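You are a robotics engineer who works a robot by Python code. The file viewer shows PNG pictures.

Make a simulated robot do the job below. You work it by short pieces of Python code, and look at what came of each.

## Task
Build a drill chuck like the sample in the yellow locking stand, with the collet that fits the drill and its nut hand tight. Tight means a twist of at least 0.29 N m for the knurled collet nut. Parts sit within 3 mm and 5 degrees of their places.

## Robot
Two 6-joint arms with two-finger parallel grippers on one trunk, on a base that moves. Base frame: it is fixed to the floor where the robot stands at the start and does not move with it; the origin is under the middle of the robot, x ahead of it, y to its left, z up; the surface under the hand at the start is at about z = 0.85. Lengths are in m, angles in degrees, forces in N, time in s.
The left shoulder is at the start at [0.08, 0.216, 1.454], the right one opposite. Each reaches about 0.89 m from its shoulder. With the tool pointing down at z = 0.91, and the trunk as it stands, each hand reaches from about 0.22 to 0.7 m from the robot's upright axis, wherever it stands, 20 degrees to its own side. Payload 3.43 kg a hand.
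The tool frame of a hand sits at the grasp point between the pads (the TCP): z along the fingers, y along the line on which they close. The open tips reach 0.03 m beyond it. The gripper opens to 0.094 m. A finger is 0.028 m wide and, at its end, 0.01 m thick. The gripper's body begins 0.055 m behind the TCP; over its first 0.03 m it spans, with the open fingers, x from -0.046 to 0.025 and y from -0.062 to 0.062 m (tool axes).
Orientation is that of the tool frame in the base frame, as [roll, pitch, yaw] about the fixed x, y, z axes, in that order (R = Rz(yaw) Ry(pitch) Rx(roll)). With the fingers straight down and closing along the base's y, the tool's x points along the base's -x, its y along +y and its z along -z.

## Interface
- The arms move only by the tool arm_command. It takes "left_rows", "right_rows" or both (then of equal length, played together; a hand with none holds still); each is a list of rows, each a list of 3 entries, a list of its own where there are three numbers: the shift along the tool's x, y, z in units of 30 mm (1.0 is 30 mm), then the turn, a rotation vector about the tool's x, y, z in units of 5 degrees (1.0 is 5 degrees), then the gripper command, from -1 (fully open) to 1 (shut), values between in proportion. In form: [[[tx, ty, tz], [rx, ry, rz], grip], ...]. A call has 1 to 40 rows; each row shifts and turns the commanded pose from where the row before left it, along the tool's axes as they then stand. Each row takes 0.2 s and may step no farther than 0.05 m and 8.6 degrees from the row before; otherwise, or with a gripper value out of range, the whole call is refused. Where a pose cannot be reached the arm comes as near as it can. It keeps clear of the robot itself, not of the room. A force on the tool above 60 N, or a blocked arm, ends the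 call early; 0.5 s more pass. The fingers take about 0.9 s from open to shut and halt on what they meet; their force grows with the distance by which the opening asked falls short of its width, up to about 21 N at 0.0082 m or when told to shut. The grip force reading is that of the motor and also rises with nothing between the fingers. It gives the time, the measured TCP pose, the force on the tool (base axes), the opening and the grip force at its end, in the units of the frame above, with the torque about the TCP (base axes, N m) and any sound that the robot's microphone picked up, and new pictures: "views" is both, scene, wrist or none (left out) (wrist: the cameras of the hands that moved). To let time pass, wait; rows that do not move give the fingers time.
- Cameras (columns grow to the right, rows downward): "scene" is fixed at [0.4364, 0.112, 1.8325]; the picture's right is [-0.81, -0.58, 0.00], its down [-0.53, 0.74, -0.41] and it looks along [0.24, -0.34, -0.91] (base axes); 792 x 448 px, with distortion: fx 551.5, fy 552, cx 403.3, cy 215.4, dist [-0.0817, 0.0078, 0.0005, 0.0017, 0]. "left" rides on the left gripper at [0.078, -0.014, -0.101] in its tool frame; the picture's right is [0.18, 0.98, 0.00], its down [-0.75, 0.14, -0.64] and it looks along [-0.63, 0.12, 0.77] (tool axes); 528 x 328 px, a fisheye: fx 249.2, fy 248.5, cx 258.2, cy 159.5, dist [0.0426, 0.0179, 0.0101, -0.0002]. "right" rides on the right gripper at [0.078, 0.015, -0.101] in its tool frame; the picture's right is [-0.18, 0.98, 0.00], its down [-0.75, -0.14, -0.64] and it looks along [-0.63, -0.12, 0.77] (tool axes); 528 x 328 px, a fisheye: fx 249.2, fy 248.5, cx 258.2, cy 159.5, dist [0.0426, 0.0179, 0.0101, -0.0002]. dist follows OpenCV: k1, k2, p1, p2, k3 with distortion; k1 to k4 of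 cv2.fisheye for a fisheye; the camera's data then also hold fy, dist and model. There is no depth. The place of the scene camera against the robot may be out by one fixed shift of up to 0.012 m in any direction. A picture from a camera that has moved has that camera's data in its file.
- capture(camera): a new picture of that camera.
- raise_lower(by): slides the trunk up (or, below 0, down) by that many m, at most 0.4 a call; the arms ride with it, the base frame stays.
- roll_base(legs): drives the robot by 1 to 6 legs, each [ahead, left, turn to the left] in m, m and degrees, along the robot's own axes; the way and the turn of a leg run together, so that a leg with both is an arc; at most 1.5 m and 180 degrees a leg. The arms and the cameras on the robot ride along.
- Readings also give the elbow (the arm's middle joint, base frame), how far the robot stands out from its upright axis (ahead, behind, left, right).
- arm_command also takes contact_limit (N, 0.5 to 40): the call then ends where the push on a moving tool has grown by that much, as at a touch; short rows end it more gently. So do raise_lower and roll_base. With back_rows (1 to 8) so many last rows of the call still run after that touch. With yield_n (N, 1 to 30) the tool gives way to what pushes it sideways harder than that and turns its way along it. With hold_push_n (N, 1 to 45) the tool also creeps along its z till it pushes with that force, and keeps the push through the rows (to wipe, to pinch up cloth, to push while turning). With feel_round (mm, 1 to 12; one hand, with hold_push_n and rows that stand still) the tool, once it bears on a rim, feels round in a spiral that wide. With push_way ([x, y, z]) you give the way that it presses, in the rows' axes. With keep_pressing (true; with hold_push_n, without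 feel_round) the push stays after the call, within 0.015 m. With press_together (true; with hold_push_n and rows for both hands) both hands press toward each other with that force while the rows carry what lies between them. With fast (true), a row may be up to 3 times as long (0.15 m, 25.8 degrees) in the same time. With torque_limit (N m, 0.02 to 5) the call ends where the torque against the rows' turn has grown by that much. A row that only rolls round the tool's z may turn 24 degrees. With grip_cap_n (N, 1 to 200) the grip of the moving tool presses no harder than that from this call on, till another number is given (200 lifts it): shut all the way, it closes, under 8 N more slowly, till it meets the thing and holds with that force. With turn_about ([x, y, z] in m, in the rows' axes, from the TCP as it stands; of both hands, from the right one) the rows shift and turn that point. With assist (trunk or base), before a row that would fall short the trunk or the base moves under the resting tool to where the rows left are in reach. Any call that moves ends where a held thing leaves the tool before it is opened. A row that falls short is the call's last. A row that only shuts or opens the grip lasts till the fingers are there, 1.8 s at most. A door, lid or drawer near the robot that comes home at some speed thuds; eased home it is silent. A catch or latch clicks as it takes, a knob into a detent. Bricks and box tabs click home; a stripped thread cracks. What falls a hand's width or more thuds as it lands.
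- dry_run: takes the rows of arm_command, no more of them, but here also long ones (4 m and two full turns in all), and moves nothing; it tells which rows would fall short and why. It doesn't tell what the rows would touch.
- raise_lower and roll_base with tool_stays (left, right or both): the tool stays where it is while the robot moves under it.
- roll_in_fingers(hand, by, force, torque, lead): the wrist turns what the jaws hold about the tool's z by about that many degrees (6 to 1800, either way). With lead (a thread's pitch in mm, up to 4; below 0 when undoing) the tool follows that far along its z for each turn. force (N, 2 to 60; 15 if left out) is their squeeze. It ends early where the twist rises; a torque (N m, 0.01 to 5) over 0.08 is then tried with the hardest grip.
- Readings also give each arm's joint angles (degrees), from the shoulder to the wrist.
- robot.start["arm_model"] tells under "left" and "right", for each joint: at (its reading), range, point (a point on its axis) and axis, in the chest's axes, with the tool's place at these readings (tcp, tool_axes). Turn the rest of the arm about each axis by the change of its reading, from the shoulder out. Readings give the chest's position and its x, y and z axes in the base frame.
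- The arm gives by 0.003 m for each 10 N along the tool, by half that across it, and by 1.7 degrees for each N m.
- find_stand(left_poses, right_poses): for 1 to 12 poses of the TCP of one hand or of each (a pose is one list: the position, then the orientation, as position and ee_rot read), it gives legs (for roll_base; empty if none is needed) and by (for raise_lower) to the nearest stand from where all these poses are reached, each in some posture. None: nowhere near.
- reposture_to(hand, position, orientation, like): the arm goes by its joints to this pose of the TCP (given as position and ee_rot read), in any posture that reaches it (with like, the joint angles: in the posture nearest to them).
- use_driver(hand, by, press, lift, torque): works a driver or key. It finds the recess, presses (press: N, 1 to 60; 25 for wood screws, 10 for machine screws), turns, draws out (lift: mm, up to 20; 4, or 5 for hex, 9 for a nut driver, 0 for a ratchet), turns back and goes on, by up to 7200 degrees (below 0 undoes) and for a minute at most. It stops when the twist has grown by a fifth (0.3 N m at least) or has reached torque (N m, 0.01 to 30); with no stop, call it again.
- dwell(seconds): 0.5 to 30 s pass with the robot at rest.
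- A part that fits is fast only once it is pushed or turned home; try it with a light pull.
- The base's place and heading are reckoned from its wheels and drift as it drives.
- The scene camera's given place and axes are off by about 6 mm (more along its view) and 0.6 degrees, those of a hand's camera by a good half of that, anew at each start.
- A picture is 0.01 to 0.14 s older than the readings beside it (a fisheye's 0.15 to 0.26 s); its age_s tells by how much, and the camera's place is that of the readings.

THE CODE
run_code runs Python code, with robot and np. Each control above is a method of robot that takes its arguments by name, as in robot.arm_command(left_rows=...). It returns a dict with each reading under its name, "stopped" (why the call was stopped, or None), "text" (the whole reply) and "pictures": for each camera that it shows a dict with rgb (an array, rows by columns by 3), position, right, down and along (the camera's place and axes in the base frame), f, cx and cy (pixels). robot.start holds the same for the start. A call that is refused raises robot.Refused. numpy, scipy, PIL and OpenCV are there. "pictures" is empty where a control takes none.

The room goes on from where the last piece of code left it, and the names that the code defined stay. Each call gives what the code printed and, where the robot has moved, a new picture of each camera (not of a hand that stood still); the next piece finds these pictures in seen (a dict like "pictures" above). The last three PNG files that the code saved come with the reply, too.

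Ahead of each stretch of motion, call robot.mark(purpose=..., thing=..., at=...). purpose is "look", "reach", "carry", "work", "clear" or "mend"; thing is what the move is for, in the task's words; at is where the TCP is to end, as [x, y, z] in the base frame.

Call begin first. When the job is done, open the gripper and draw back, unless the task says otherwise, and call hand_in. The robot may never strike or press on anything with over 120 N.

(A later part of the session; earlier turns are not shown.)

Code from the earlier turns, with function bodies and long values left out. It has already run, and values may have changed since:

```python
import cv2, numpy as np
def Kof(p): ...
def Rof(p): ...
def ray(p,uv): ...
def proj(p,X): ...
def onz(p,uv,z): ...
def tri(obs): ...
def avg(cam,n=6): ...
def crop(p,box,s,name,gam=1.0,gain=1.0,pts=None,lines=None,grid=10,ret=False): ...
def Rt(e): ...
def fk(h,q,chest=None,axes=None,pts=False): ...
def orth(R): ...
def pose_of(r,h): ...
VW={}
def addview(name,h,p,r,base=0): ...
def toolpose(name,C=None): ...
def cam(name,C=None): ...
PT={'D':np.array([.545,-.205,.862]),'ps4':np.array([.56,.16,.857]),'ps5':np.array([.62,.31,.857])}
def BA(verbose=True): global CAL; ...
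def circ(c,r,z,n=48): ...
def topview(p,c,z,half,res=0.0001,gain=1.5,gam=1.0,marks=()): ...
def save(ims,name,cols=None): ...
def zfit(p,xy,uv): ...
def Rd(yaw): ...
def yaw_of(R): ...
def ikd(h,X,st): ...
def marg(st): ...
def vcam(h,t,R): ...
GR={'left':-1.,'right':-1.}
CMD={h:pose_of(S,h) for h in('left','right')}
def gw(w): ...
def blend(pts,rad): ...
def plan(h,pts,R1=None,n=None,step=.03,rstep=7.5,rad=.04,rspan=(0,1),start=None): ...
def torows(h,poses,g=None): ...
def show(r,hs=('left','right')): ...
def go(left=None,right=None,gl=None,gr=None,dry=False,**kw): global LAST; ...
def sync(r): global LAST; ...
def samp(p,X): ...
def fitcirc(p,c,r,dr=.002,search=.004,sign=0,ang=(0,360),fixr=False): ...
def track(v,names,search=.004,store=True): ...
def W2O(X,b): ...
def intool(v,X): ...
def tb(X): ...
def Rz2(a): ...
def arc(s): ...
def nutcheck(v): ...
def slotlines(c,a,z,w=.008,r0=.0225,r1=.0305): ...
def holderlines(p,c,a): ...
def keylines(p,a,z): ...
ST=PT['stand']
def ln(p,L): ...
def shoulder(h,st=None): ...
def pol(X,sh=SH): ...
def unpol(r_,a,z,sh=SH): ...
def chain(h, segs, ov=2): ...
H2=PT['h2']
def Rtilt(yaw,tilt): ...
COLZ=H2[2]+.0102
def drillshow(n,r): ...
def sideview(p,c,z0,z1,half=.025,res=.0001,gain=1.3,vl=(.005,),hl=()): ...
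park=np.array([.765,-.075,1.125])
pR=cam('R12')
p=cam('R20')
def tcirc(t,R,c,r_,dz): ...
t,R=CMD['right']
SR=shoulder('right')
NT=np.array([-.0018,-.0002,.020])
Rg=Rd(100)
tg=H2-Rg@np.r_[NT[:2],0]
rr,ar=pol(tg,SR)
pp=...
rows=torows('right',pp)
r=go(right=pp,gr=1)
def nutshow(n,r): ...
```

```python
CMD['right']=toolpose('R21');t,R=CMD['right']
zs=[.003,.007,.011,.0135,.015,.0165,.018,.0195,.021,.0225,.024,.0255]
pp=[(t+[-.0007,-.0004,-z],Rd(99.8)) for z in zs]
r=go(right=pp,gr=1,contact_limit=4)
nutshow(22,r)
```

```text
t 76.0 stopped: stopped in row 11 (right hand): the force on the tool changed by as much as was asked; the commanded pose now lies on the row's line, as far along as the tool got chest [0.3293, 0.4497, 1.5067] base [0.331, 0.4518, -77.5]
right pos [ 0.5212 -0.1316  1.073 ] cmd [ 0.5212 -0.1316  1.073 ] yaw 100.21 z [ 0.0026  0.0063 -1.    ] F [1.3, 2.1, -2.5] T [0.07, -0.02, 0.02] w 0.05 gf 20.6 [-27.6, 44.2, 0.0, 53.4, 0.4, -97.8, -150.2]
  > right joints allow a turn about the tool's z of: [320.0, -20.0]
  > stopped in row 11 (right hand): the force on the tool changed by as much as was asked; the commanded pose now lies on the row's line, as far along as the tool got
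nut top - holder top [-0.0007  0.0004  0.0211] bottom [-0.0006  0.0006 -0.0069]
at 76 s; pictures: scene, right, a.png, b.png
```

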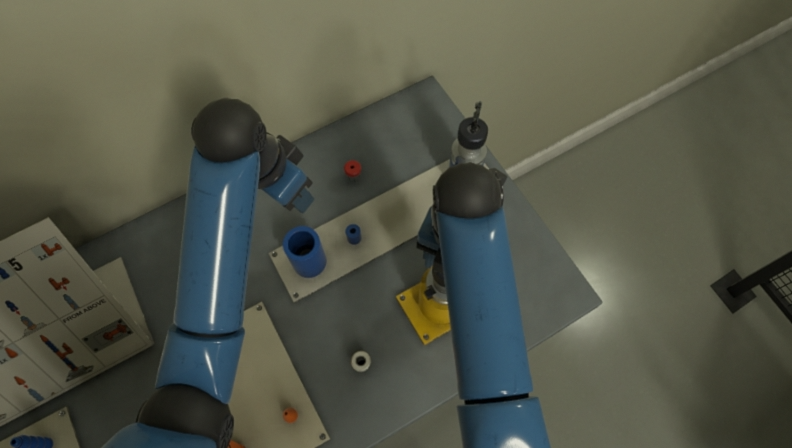

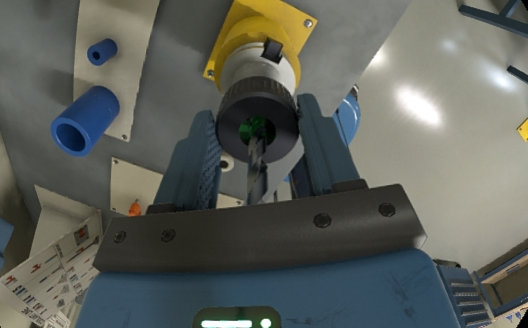

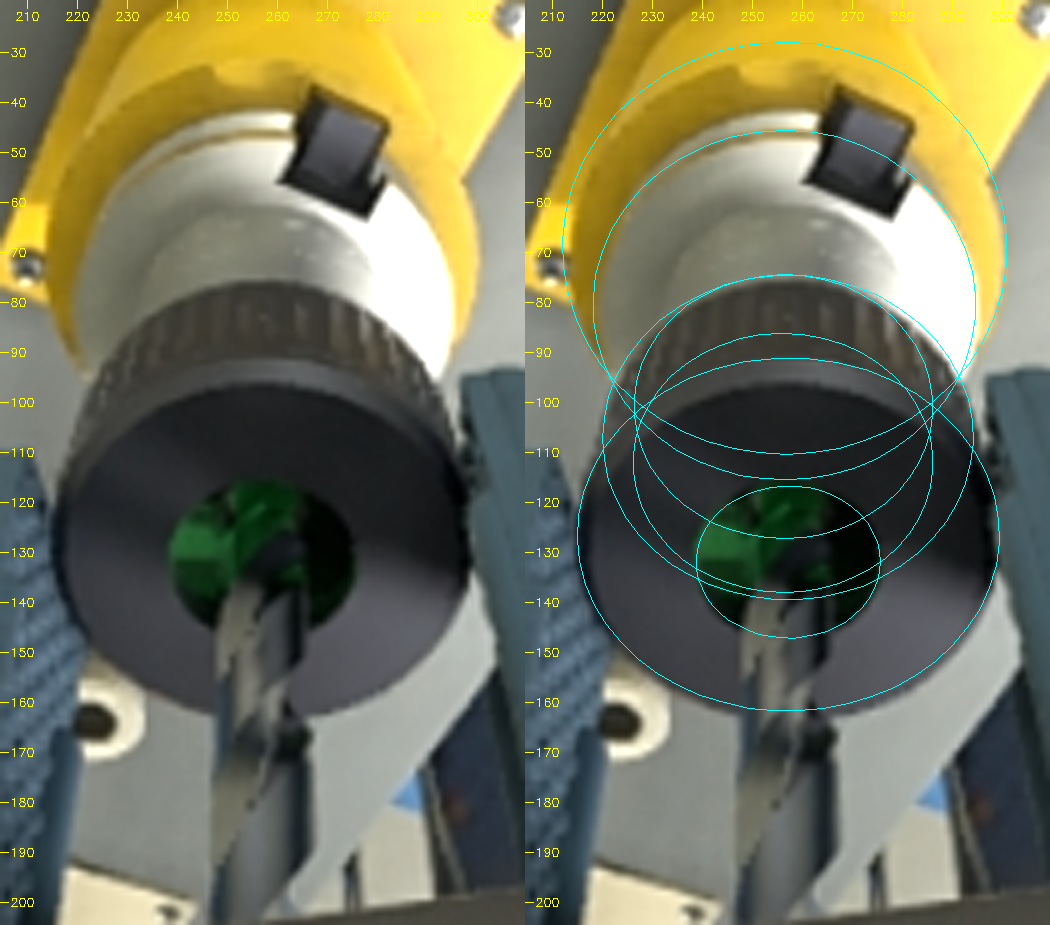

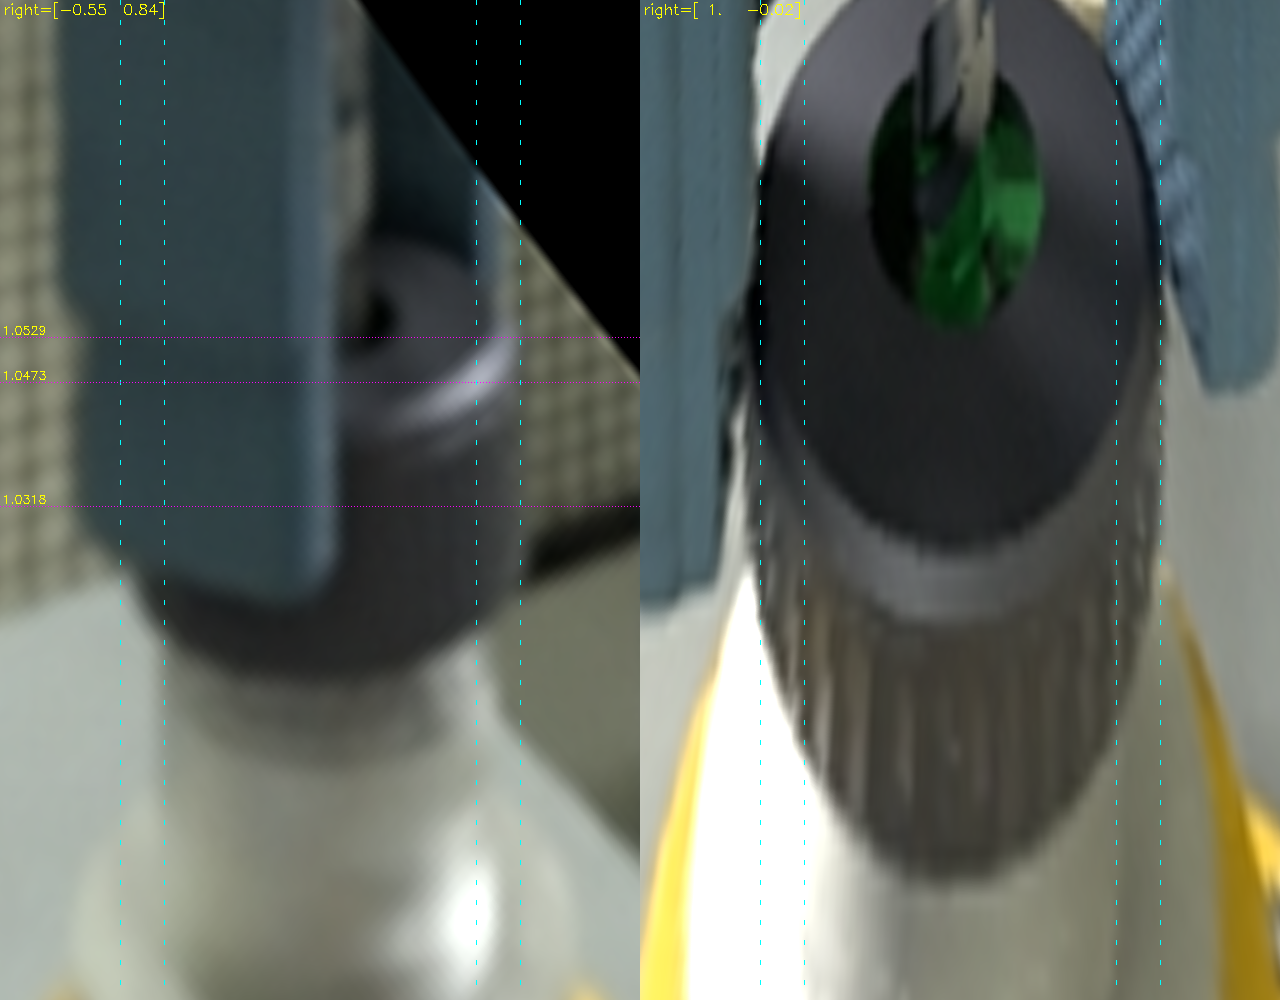

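```python
robot.mark(purpose='work',thing='knurled collet nut',at=[H2[0],H2[1],1.069])
steps=[6,12]+[16]*17+[10,5]
r=robot.arm_command(right_rows=[[[0,0,0],[0,0,a/5],1] for a in steps],turn_about=[-.0014,-.0002,.03],hold_push_n=3,torque_limit=0.22)
sync(r)
nutshow(23,r)
```

```text
t 80.7 stopped: None chest [0.3304, 0.4506, 1.5071] base [0.331, 0.4518, -77.5]
left pos [ 0.7646 -0.0729  1.1248] cmd [ 0.7646 -0.0729  1.1248] yaw -93.93 z [-0.0092 -0.2035 -0.979 ] F [0.5, 0.2, -0.2] T [-0.03, -0.01, -0.01] w 0.0341 gf 0.1 [12.5, 27.6, 0.0, 91.4, 5.7, -108.5, -26.5]
right pos [ 0.5234 -0.1304  1.0715] cmd [ 0.5234 -0.1304  1.0715] yaw 154.94 z [-0.003  -0.0009 -1.    ] F [1.1, 4.2, 2.0] T [0.07, -0.04, 0.03] w 0.05 gf 21.5 [-27.9, 44.1, 0.0, 53.1, 0.0, -97.3, 155.4]
  > right joints allow a turn about the tool's z of: [10.0, -320.0]
nut top - holder top [-0.0005  0.0004  0.0195] bottom [-0.0006  0.0004 -0.0085]
at 81 s; pictures: scene, right, a.png, b.png
```

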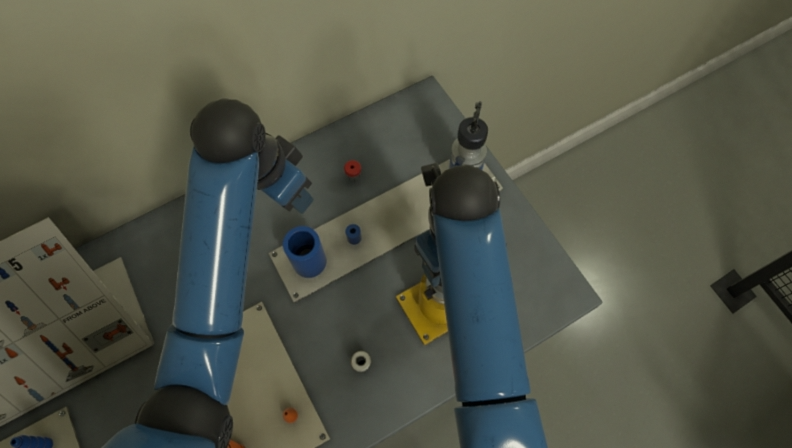

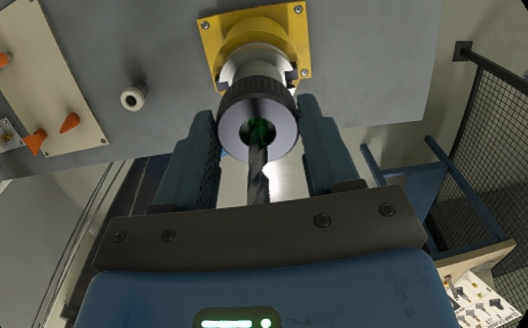

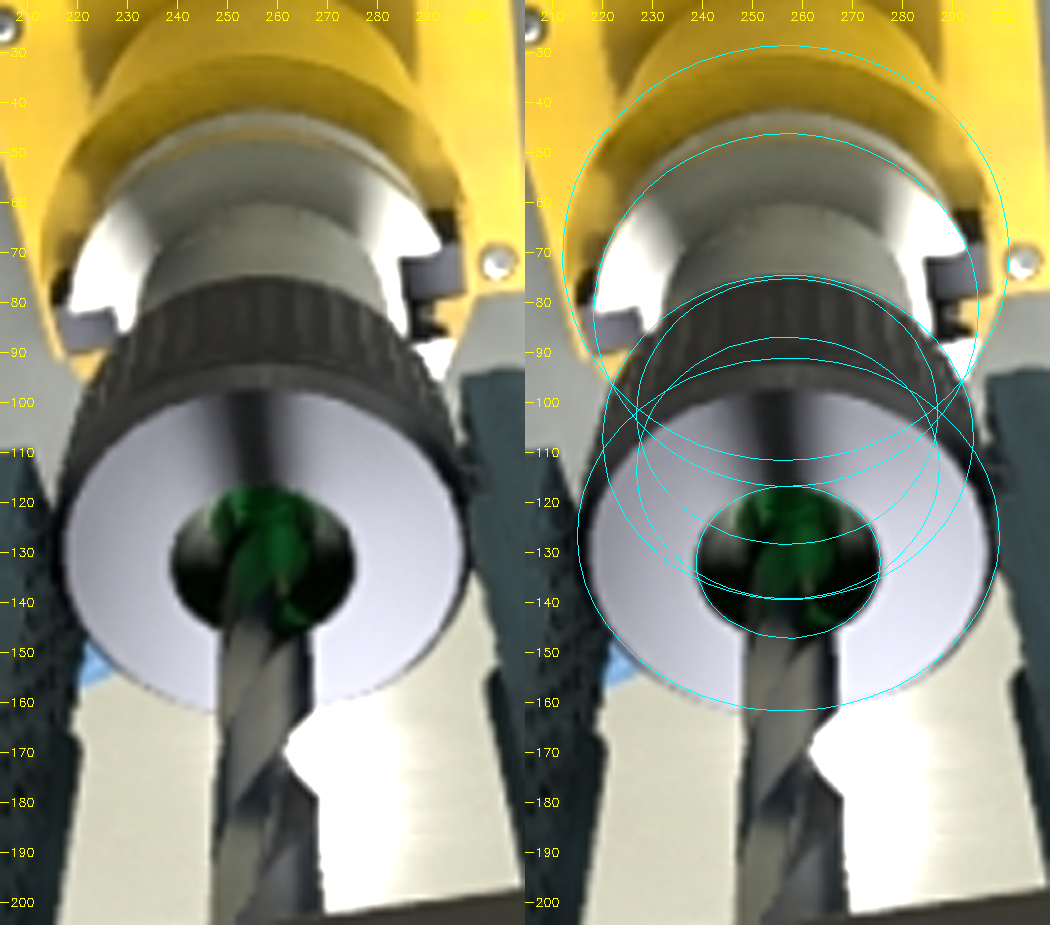

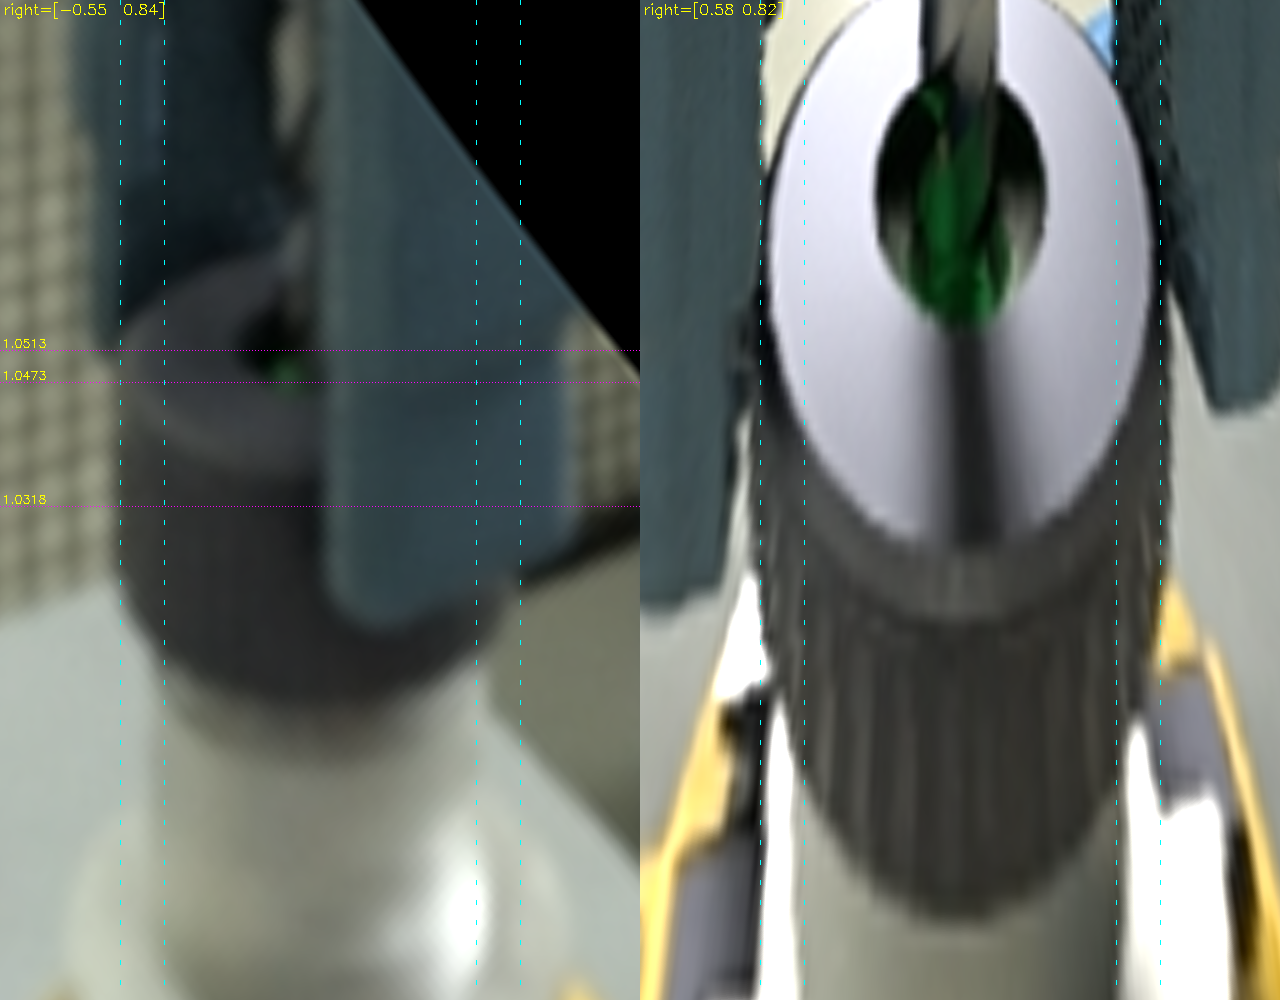

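```python
def windback(ang,shift):
    rest=ang-8-8;n=int(np.ceil(rest/23));g=gw(.062)
    rows=[[[0,0,0],[0,0,0],g],[(np.array(shift)/.03).tolist(),[0,0,-8/5],g]]+[[[0,0,0],[0,0,-rest/n/5],g]]*n+[[[0,0,0],[0,0,-8/5],g]]
    r=robot.arm_command(right_rows=rows);GR['right']=g;sync(r);return r
t,R=CMD['right']
r=windback(305,np.array([-.0017,-.0002,-.001])+R.T@np.array([.0002,.0006,0]))
NT0=NT.copy()
def nutloc(v,zt):
    p=cam(v);t,R=toolpose(v);c=fitcirc(p,np.r_[H2[:2],zt],.0107,sign=0,search=.003);print('nut in tool',intool(v,c[0]),c[1:]);return intool(v,c[0])
NT=np.array([0,0,.0203]);nutshow(24,r);nutloc('R24',1.0512)
```

```text
t 85.6 stopped: None chest [0.3306, 0.45, 1.5064] base [0.331, 0.4518, -77.5]
left pos [ 0.7646 -0.0738  1.1241] cmd [ 0.7646 -0.0738  1.1241] yaw -93.93 z [-0.0092 -0.2029 -0.9792] F [-0.7, -0.4, 0.3] T [0.0, -0.03, -0.01] w 0.0341 gf 0.1 [12.5, 27.6, 0.0, 91.4, 5.7, -108.5, -26.5]
right pos [ 0.5224 -0.1299  1.0705] cmd [ 0.5224 -0.1299  1.0705] yaw 100.14 z [ 0.0005 -0.0008 -1.    ] F [-1.2, -0.8, 0.0] T [0.01, 0.06, 0.0] w 0.0618 gf 0.1 [-27.9, 43.8, 0.0, 53.7, 0.0, -97.4, -149.9]
  > right joints allow a turn about the tool's z of: [320.0, -20.0]
nut top - holder top [ 0.0004 -0.      0.0183] bottom [ 0.0004 -0.     -0.0097]
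nut in tool [-0.0015 -0.0003  0.0192] (np.float64(0.010810373189414295), np.float64(0.22680726633833395), np.float64(0.9))
at 86 s; pictures: scene, right, a.png, b.png
```

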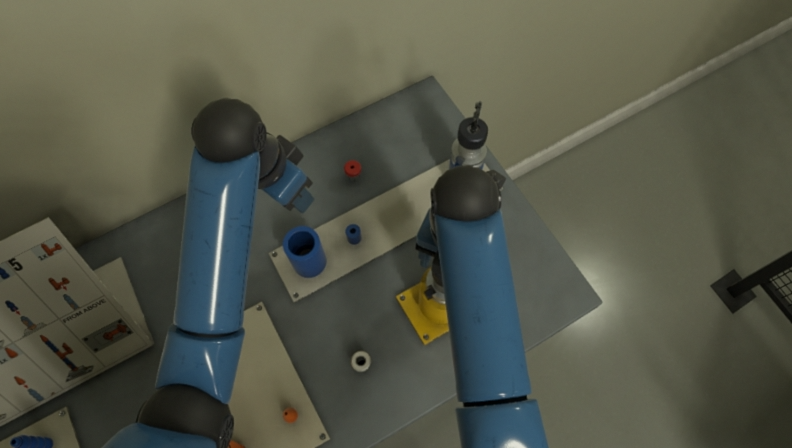

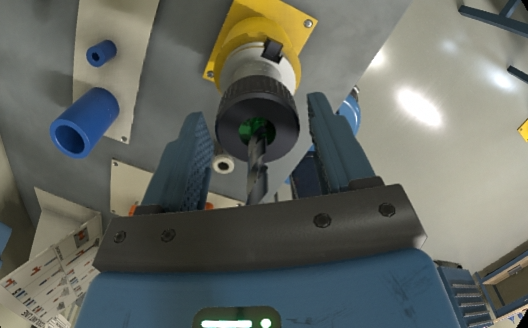

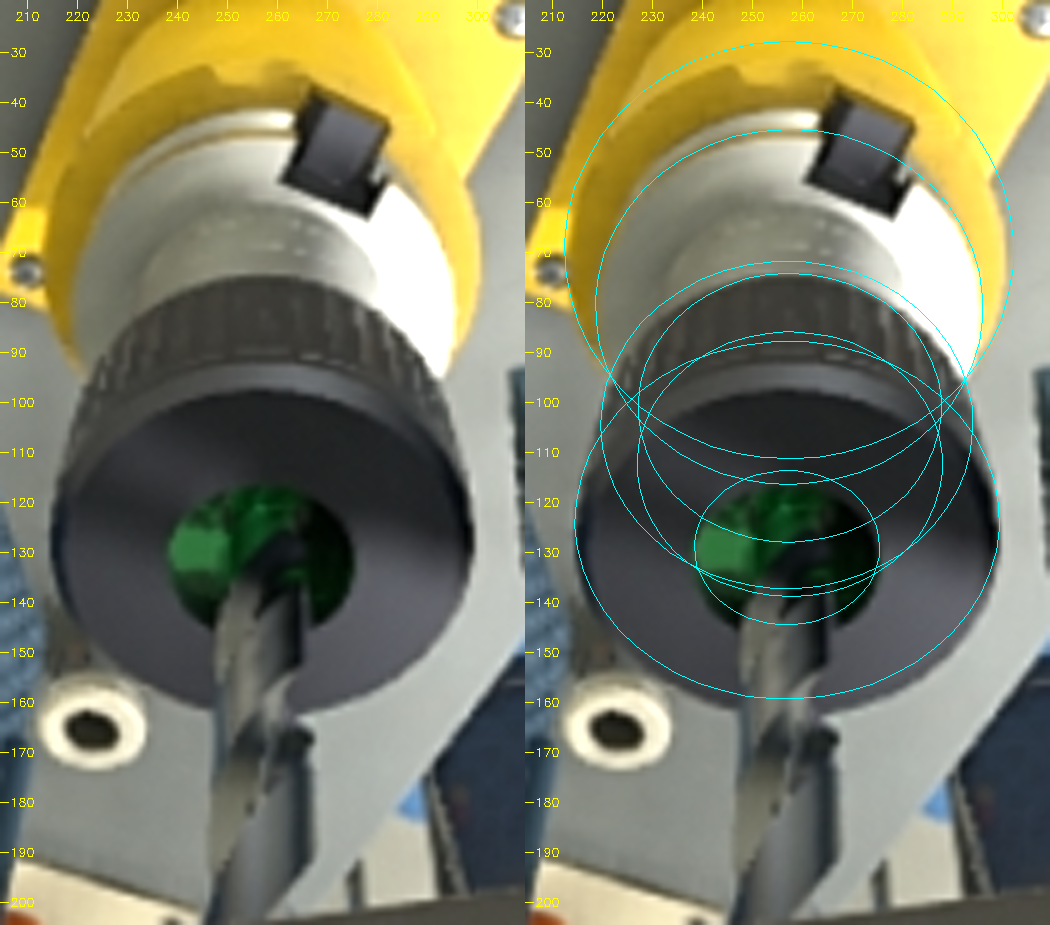

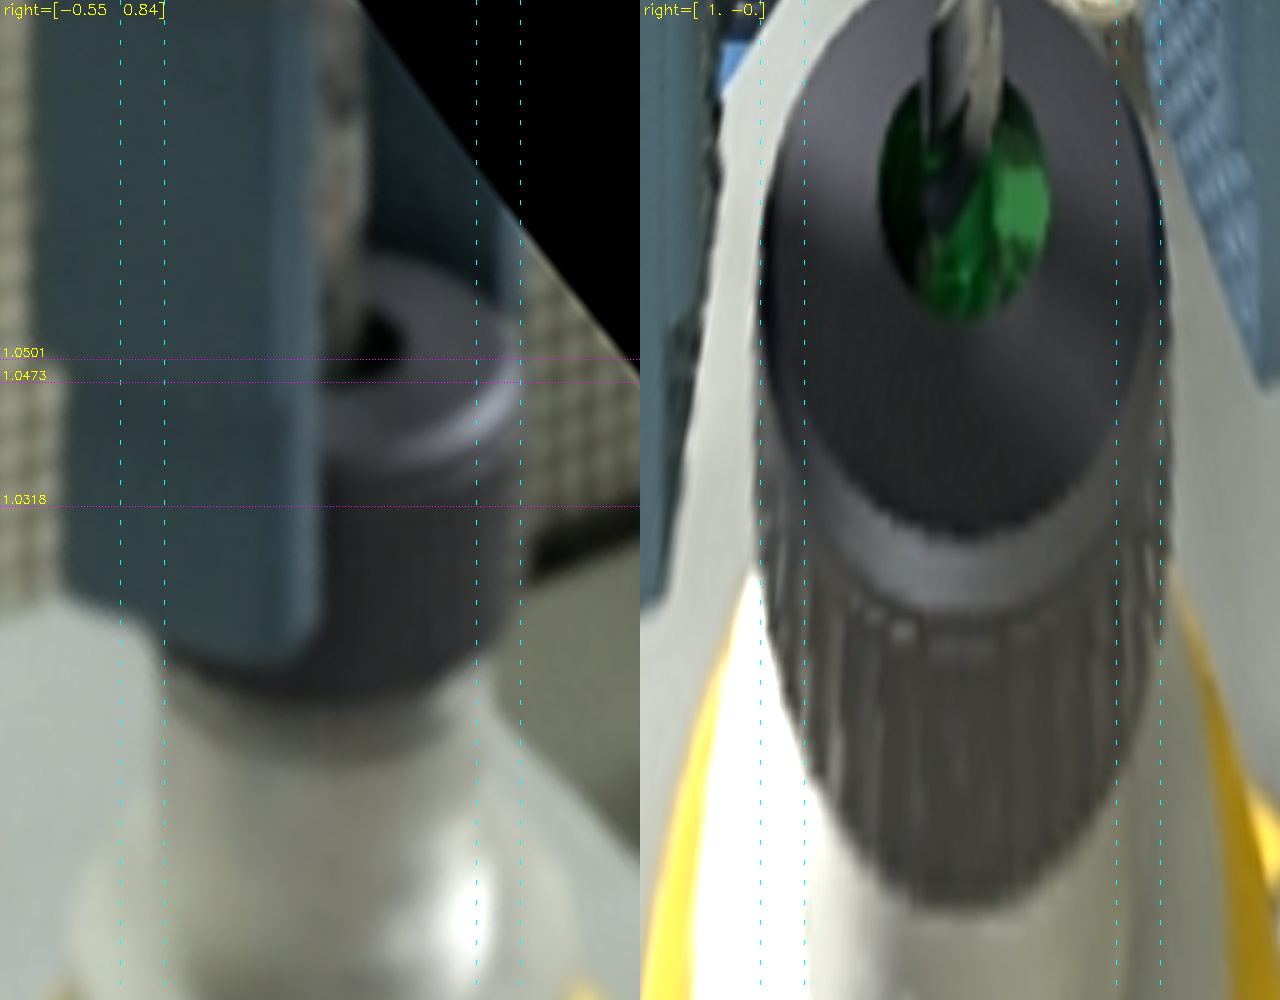

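```python
r=robot.arm_command(right_rows=[[[-.0006/.03,-.0002/.03,-.0014/.03],[0,0,0],gw(.058)],[[0,0,0],[0,0,0],1]]);sync(r);GR['right']=1
steps=[6,12]+[15]*11+[12,10]+[8]*12+[4]
r=robot.arm_command(right_rows=[[[0,0,0],[0,0,a/5],1] for a in steps],turn_about=[-.0005,0,.03],hold_push_n=2.5,torque_limit=0.12)
sync(r)
NT=np.array([-.0006,0,.0205]);nutshow(25,r)
```

```text
t 87.2 stopped: None chest [0.3303, 0.4502, 1.5065] base [0.331, 0.4518, -77.5]
left pos [ 0.7644 -0.0737  1.1242] cmd [ 0.7644 -0.0737  1.1242] yaw -93.93 z [-0.0091 -0.203  -0.9791] F [0.5, 0.6, -0.1] T [0.0, 0.02, 0.0] w 0.0341 gf 0.0 [12.5, 27.6, 0.0, 91.4, 5.7, -108.5, -26.5]
right pos [ 0.523  -0.1297  1.0717] cmd [ 0.523  -0.1297  1.0717] yaw 100.09 z [-0.     -0.0001 -1.    ] F [-0.3, 0.4, 1.0] T [-0.01, 0.03, -0.01] w 0.0493 gf 20.7 [-27.9, 43.7, 0.0, 54.1, 0.0, -97.8, -149.8]
  > right joints allow a turn about the tool's z of: [320.0, -20.0]
t 93.2 stopped: None chest [0.3284, 0.4502, 1.5066] base [0.331, 0.4518, -77.5]
left pos [ 0.7638 -0.0737  1.1238] cmd [ 0.7638 -0.0737  1.1238] yaw -93.93 z [-0.0089 -0.203  -0.9791] F [-0.4, -0.2, -0.3] T [0.02, -0.02, 0.04] w 0.0341 gf 0.0 [12.5, 27.6, 0.0, 91.4, 5.7, -108.5, -26.5]
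right pos [ 0.5226 -0.1285  1.0701] cmd [ 0.5226 -0.1285  1.0701] yaw 154.82 z [-0.0036 -0.0007 -1.    ] F [-2.4, -0.5, 3.5] T [0.02, -0.02, 0.05] w 0.0493 gf 21.3 [-28.1, 43.8, 0.0, 53.6, -0.2, -97.5, 155.6]
  > right joints allow a turn about the tool's z of: [10.0, -320.0]
nut top - holder top [-0.0004  0.0018  0.0182] bottom [-0.0005  0.0018 -0.0098]
at 93 s; pictures: scene, right, a.png, b.png
```

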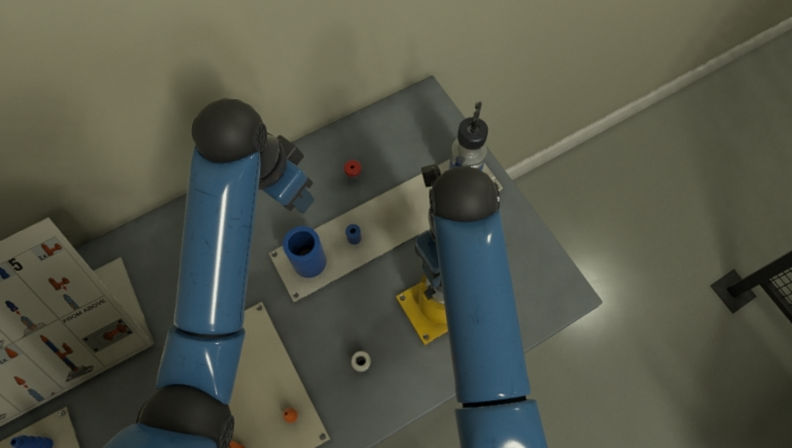

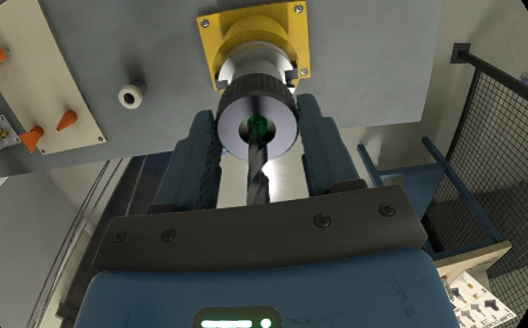

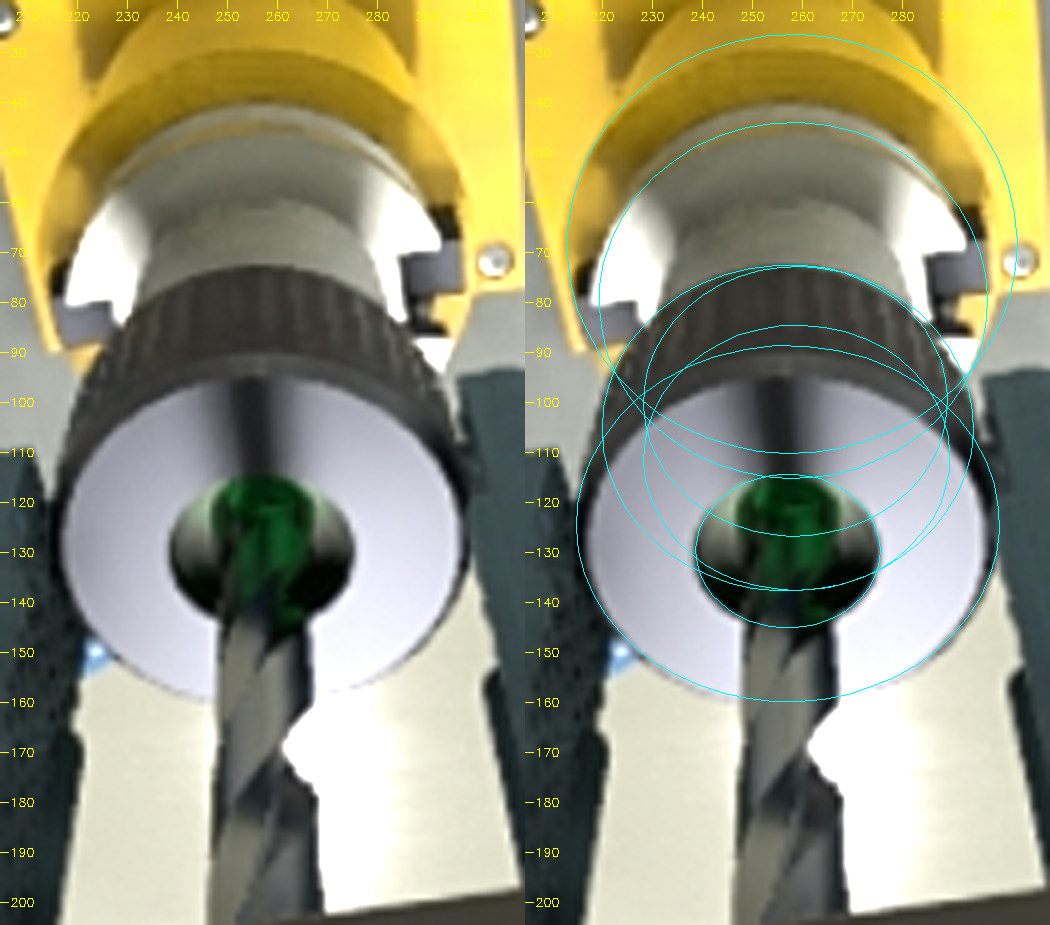

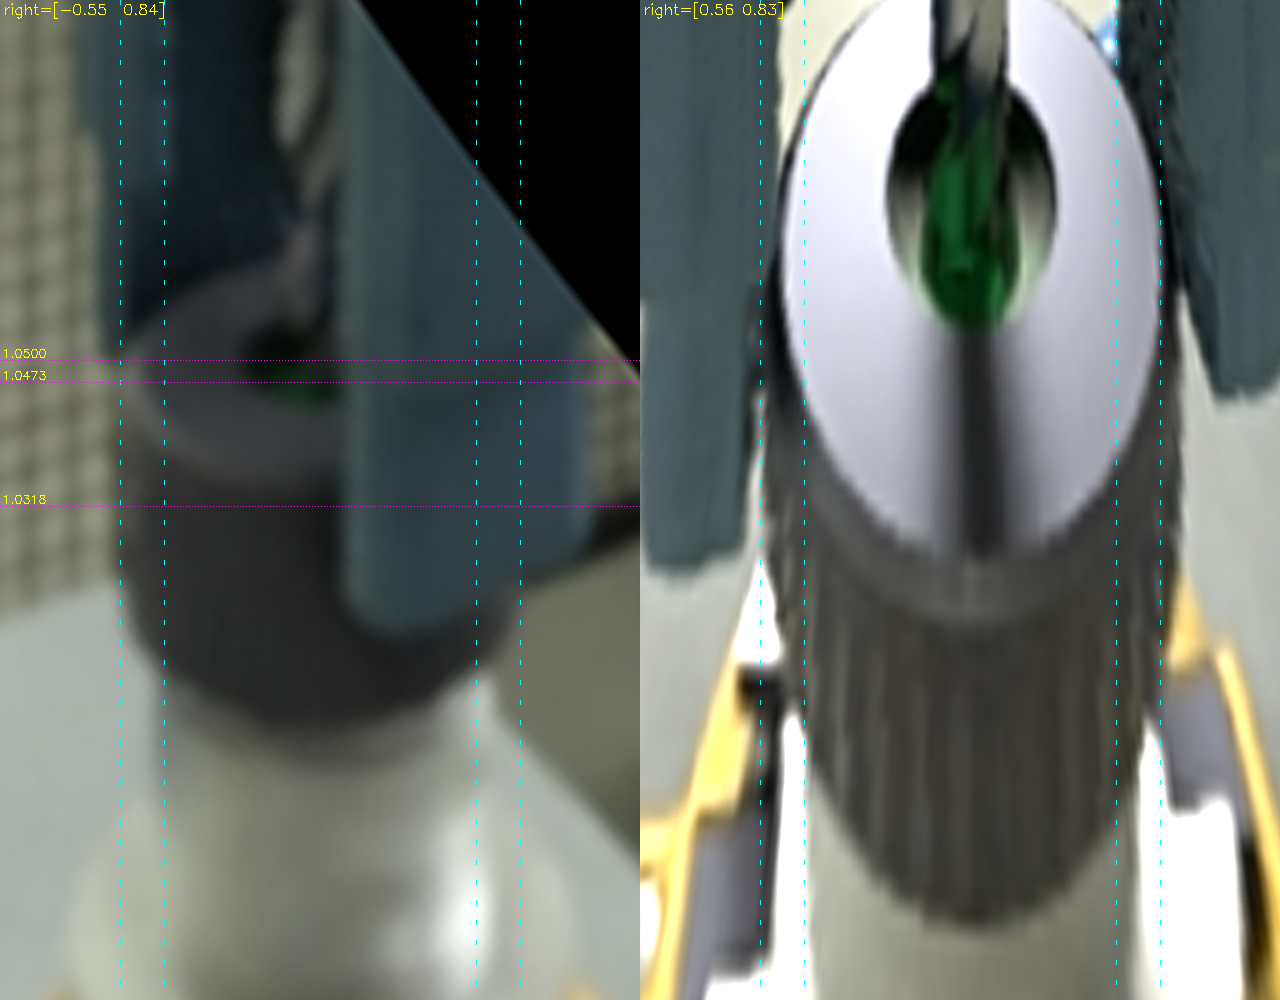

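```python
t,R=CMD['right']
r=windback(305,np.array([-.0004,0,-.0015])+R.T@np.array([-.0003,-.0001,0]))
r=robot.arm_command(right_rows=[[[0,0,0],[0,0,0],1]]);sync(r);GR['right']=1
steps=[5]+[8]*33+[4]
r=robot.arm_command(right_rows=[[[0,0,0],[0,0,a/5],1] for a in steps],hold_push_n=2,torque_limit=0.12)
sync(r)
NT=np.array([-.0006,0,.021]);nutshow(26,r)
```

```text
t 97.3 stopped: None chest [0.329, 0.4502, 1.5061] base [0.331, 0.4518, -77.5]
left pos [ 0.7643 -0.0737  1.1233] cmd [ 0.7643 -0.0737  1.1233] yaw -93.93 z [-0.0091 -0.2029 -0.9792] F [0.2, -0.4, 0.9] T [-0.01, 0.01, 0.0] w 0.0341 gf 0.1 [12.5, 27.6, 0.0, 91.4, 5.7, -108.5, -26.5]
right pos [ 0.5222 -0.1284  1.0699] cmd [ 0.5222 -0.1284  1.0699] yaw 100.33 z [-0.0035  0.0004 -1.    ] F [0.4, -0.4, 0.1] T [-0.02, -0.01, 0.0] w 0.0624 gf 0.0 [-28.0, 43.7, 0.0, 53.8, -0.1, -97.7, -150.0]
  > right joints allow a turn about the tool's z of: [320.0, -20.0]
t 98.6 stopped: None chest [0.329, 0.4503, 1.5061] base [0.331, 0.4518, -77.5]
left pos [ 0.7643 -0.0737  1.1233] cmd [ 0.7643 -0.0737  1.1233] yaw -93.93 z [-0.0091 -0.203  -0.9791] F [-0.5, 0.7, 1.3] T [-0.03, -0.02, -0.04] w 0.0341 gf 0.0 [12.5, 27.6, 0.0, 91.4, 5.7, -108.5, -26.5]
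right pos [ 0.5219 -0.1293  1.0711] cmd [ 0.5219 -0.1293  1.0711] yaw 99.88 z [ 0.0008 -0.0038 -1.    ] F [0.0, -0.1, 1.4] T [0.01, -0.01, 0.01] w 0.0499 gf 21.1 [-28.0, 43.5, 0.0, 54.4, -0.1, -97.7, -149.5]
  > left_mean force: [-0.12, 0.18, -0.13]
  > right_mean force: [-0.48, 0.38, 0.36]
  > right joints allow a turn about the tool's z of: [320.0, -20.0]
t 106.0 stopped: None chest [0.329, 0.4504, 1.506] base [0.331, 0.4518, -77.5]
left pos [ 0.7643 -0.0736  1.1233] cmd [ 0.7643 -0.0736  1.1233] yaw -93.93 z [-0.0091 -0.203  -0.9791] F [0.6, 0.2, -0.8] T [-0.03, -0.01, 0.0] w 0.0341 gf 0.0 [12.5, 27.6, 0.0, 91.4, 5.7, -108.5, -26.5]
right pos [ 0.5219 -0.1286  1.0695] cmd [ 0.5219 -0.1286  1.0695] yaw -173.11 z [ 0.0015  0.0005 -1.    ] F [-0.4, 1.5, 1.2] T [0.0, -0.02, 0.06] w 0.0499 gf 21.0 [-27.9, 43.6, 0.0, 53.9, 0.1, -97.5, 123.4]
  > right joints allow a turn about the tool's z of: [40.0, -290.0]
nut top - holder top [-0.0009  0.0014  0.0168] bottom [-0.0009  0.0015 -0.0112]
at 106 s; pictures: scene, right, a.png, b.png
```

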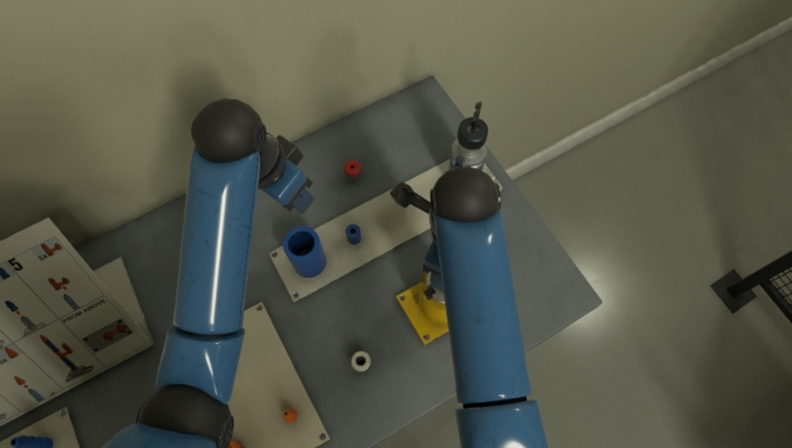

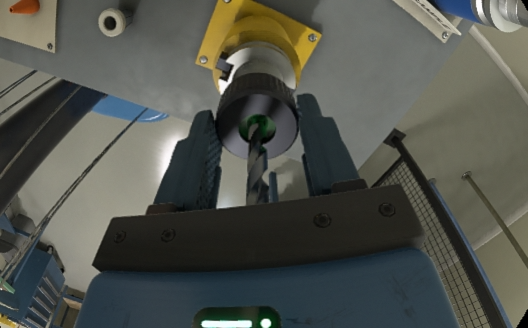

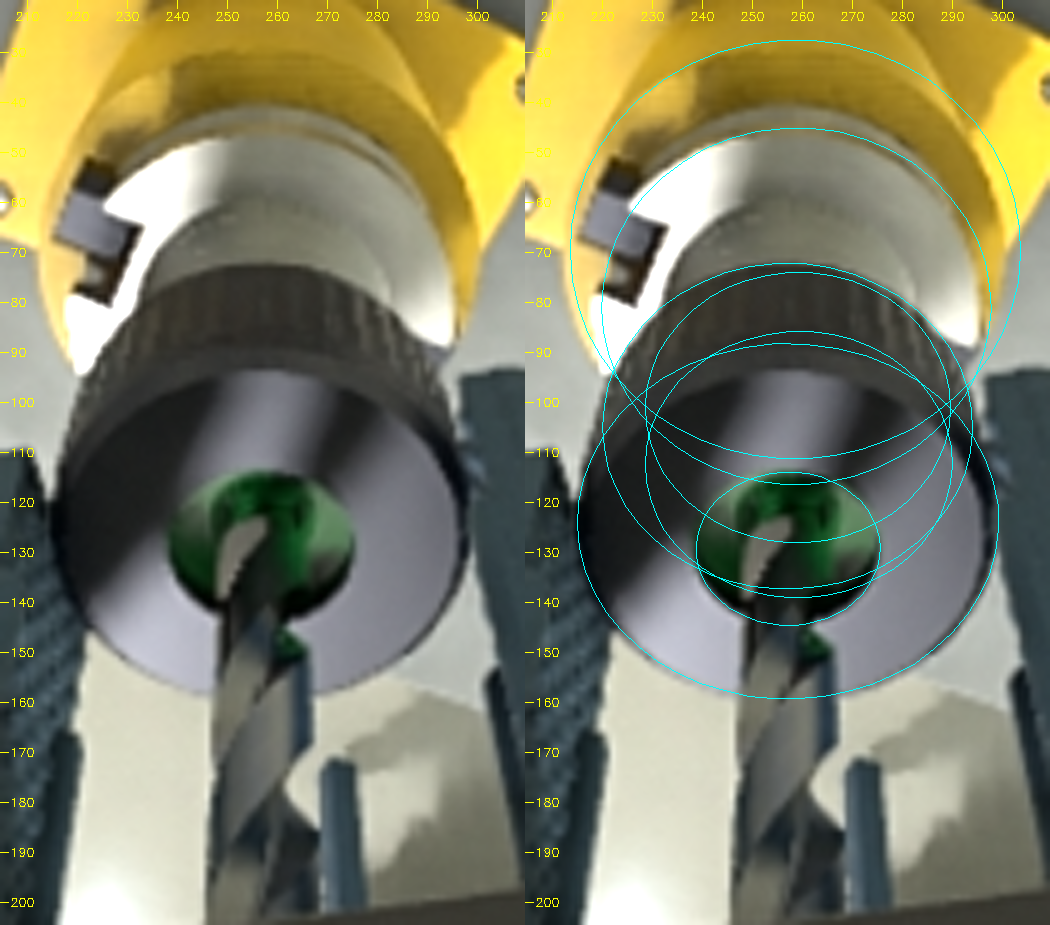

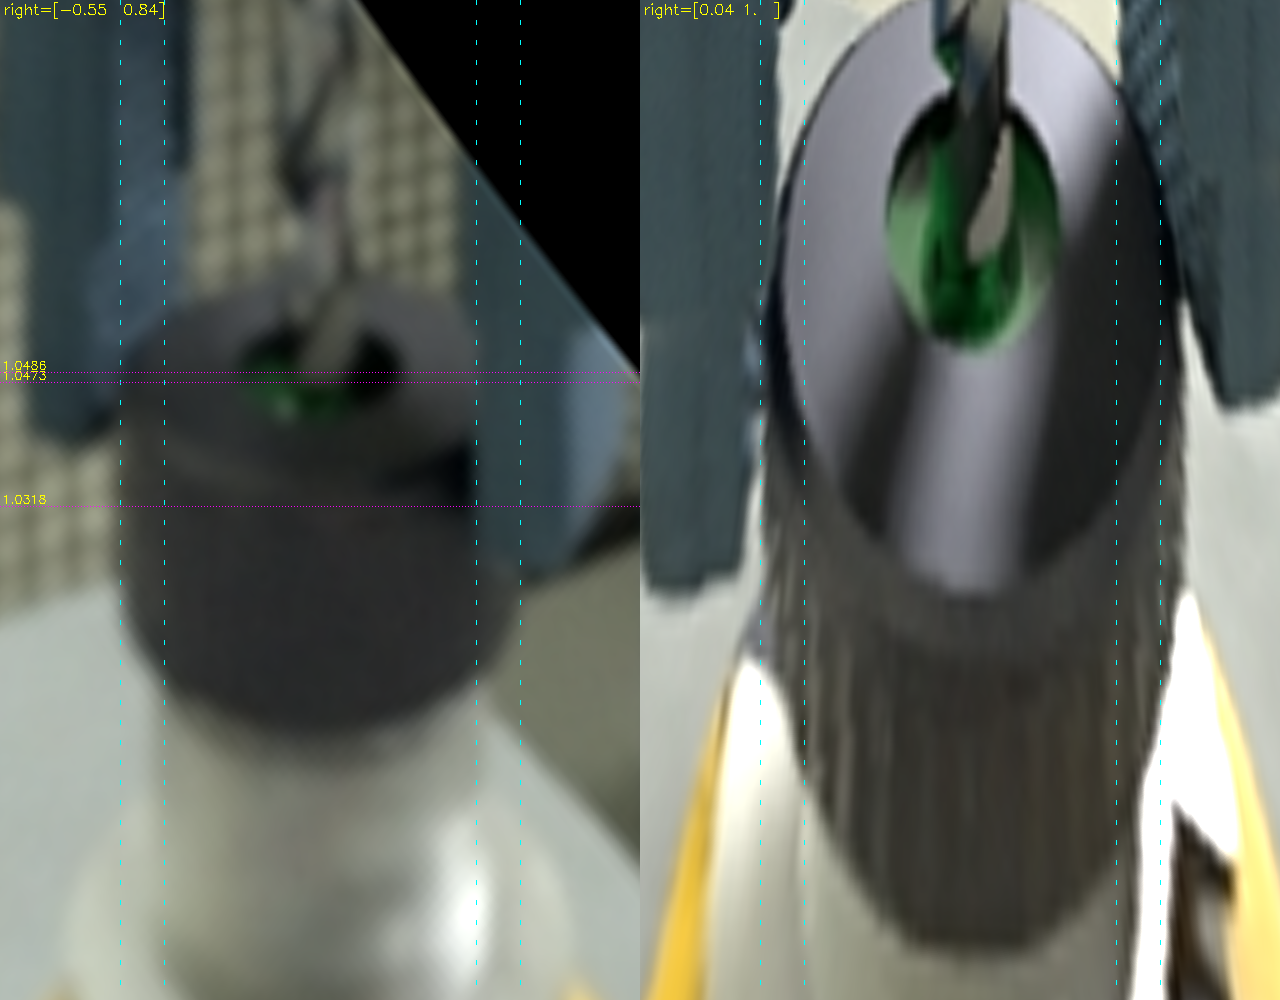

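```python
r=windback(270,np.array([0,0,-.0006]))
r=robot.arm_command(right_rows=[[[0,0,0],[0,0,0],1]]);sync(r);GR['right']=1
steps=[4]+[7]*32+[4]
r=robot.arm_command(right_rows=[[[0,0,0],[0,0,a/5],1] for a in steps],hold_push_n=2,torque_limit=0.12)
sync(r)
NT=np.array([-.0006,0,.0213]);nutshow(27,r)
```

```text
t 109.6 stopped: None chest [0.3291, 0.4501, 1.506] base [0.331, 0.4518, -77.5]
left pos [ 0.7643 -0.0738  1.1231] cmd [ 0.7643 -0.0738  1.1231] yaw -93.93 z [-0.0092 -0.2029 -0.9792] F [0.5, -0.3, 0.0] T [0.03, 0.01, -0.01] w 0.0341 gf 0.0 [12.5, 27.6, 0.0, 91.4, 5.7, -108.5, -26.5]
right pos [ 0.5214 -0.129   1.0691] cmd [ 0.5214 -0.129   1.0691] yaw 97.18 z [ 0.0003 -0.0022 -1.    ] F [-0.7, 0.5, 0.0] T [-0.02, 0.0, -0.02] w 0.0618 gf 0.1 [-27.9, 43.5, 0.0, 54.0, -0.1, -97.5, -146.9]
  > right joints allow a turn about the tool's z of: [310.0, -20.0]
t 110.6 stopped: None chest [0.3294, 0.4498, 1.5061] base [0.331, 0.4517, -77.5]
left pos [ 0.7647 -0.0741  1.1232] cmd [ 0.7647 -0.0741  1.1232] yaw -93.93 z [-0.0092 -0.2028 -0.9792] F [-0.5, -0.9, 0.4] T [0.01, -0.01, 0.04] w 0.0341 gf 0.0 [12.5, 27.6, 0.0, 91.4, 5.7, -108.5, -26.5]
right pos [ 0.5221 -0.1291  1.0702] cmd [ 0.5221 -0.1291  1.0702] yaw 97.22 z [ 0.0008 -0.0049 -1.    ] F [1.2, -1.8, 1.3] T [-0.04, 0.0, -0.03] w 0.0496 gf 21.0 [-28.0, 43.5, 0.0, 54.3, -0.2, -97.6, -146.9]
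  > left_mean force: [-0.2, -0.03, 0.09]
  > right_mean force: [0.6, -0.85, 0.52]
  > right joints allow a turn about the tool's z of: [310.0, -20.0]
t 117.8 stopped: None chest [0.3288, 0.4507, 1.5061] base [0.331, 0.4518, -77.5]
left pos [ 0.7637 -0.0734  1.1236] cmd [ 0.7637 -0.0734  1.1236] yaw -93.93 z [-0.0091 -0.2031 -0.9791] F [0.2, 0.6, -0.5] T [0.0, 0.01, 0.01] w 0.0341 gf 0.2 [12.5, 27.6, 0.0, 91.4, 5.7, -108.5, -26.5]
right pos [ 0.5225 -0.1286  1.0695] cmd [ 0.5225 -0.1286  1.0695] yaw -134.83 z [-0.0037 -0.0014 -1.    ] F [-0.4, 0.4, 3.8] T [0.08, 0.02, 0.05] w 0.0496 gf 20.7 [-28.1, 43.8, 0.0, 53.5, -0.2, -97.4, 85.2]
  > right joints allow a turn about the tool's z of: [80.0, -250.0]
nut top - holder top [-0.0004  0.0007  0.0163] bottom [-0.0005  0.0006 -0.0117]
at 118 s; pictures: scene, right, a.png, b.png
```

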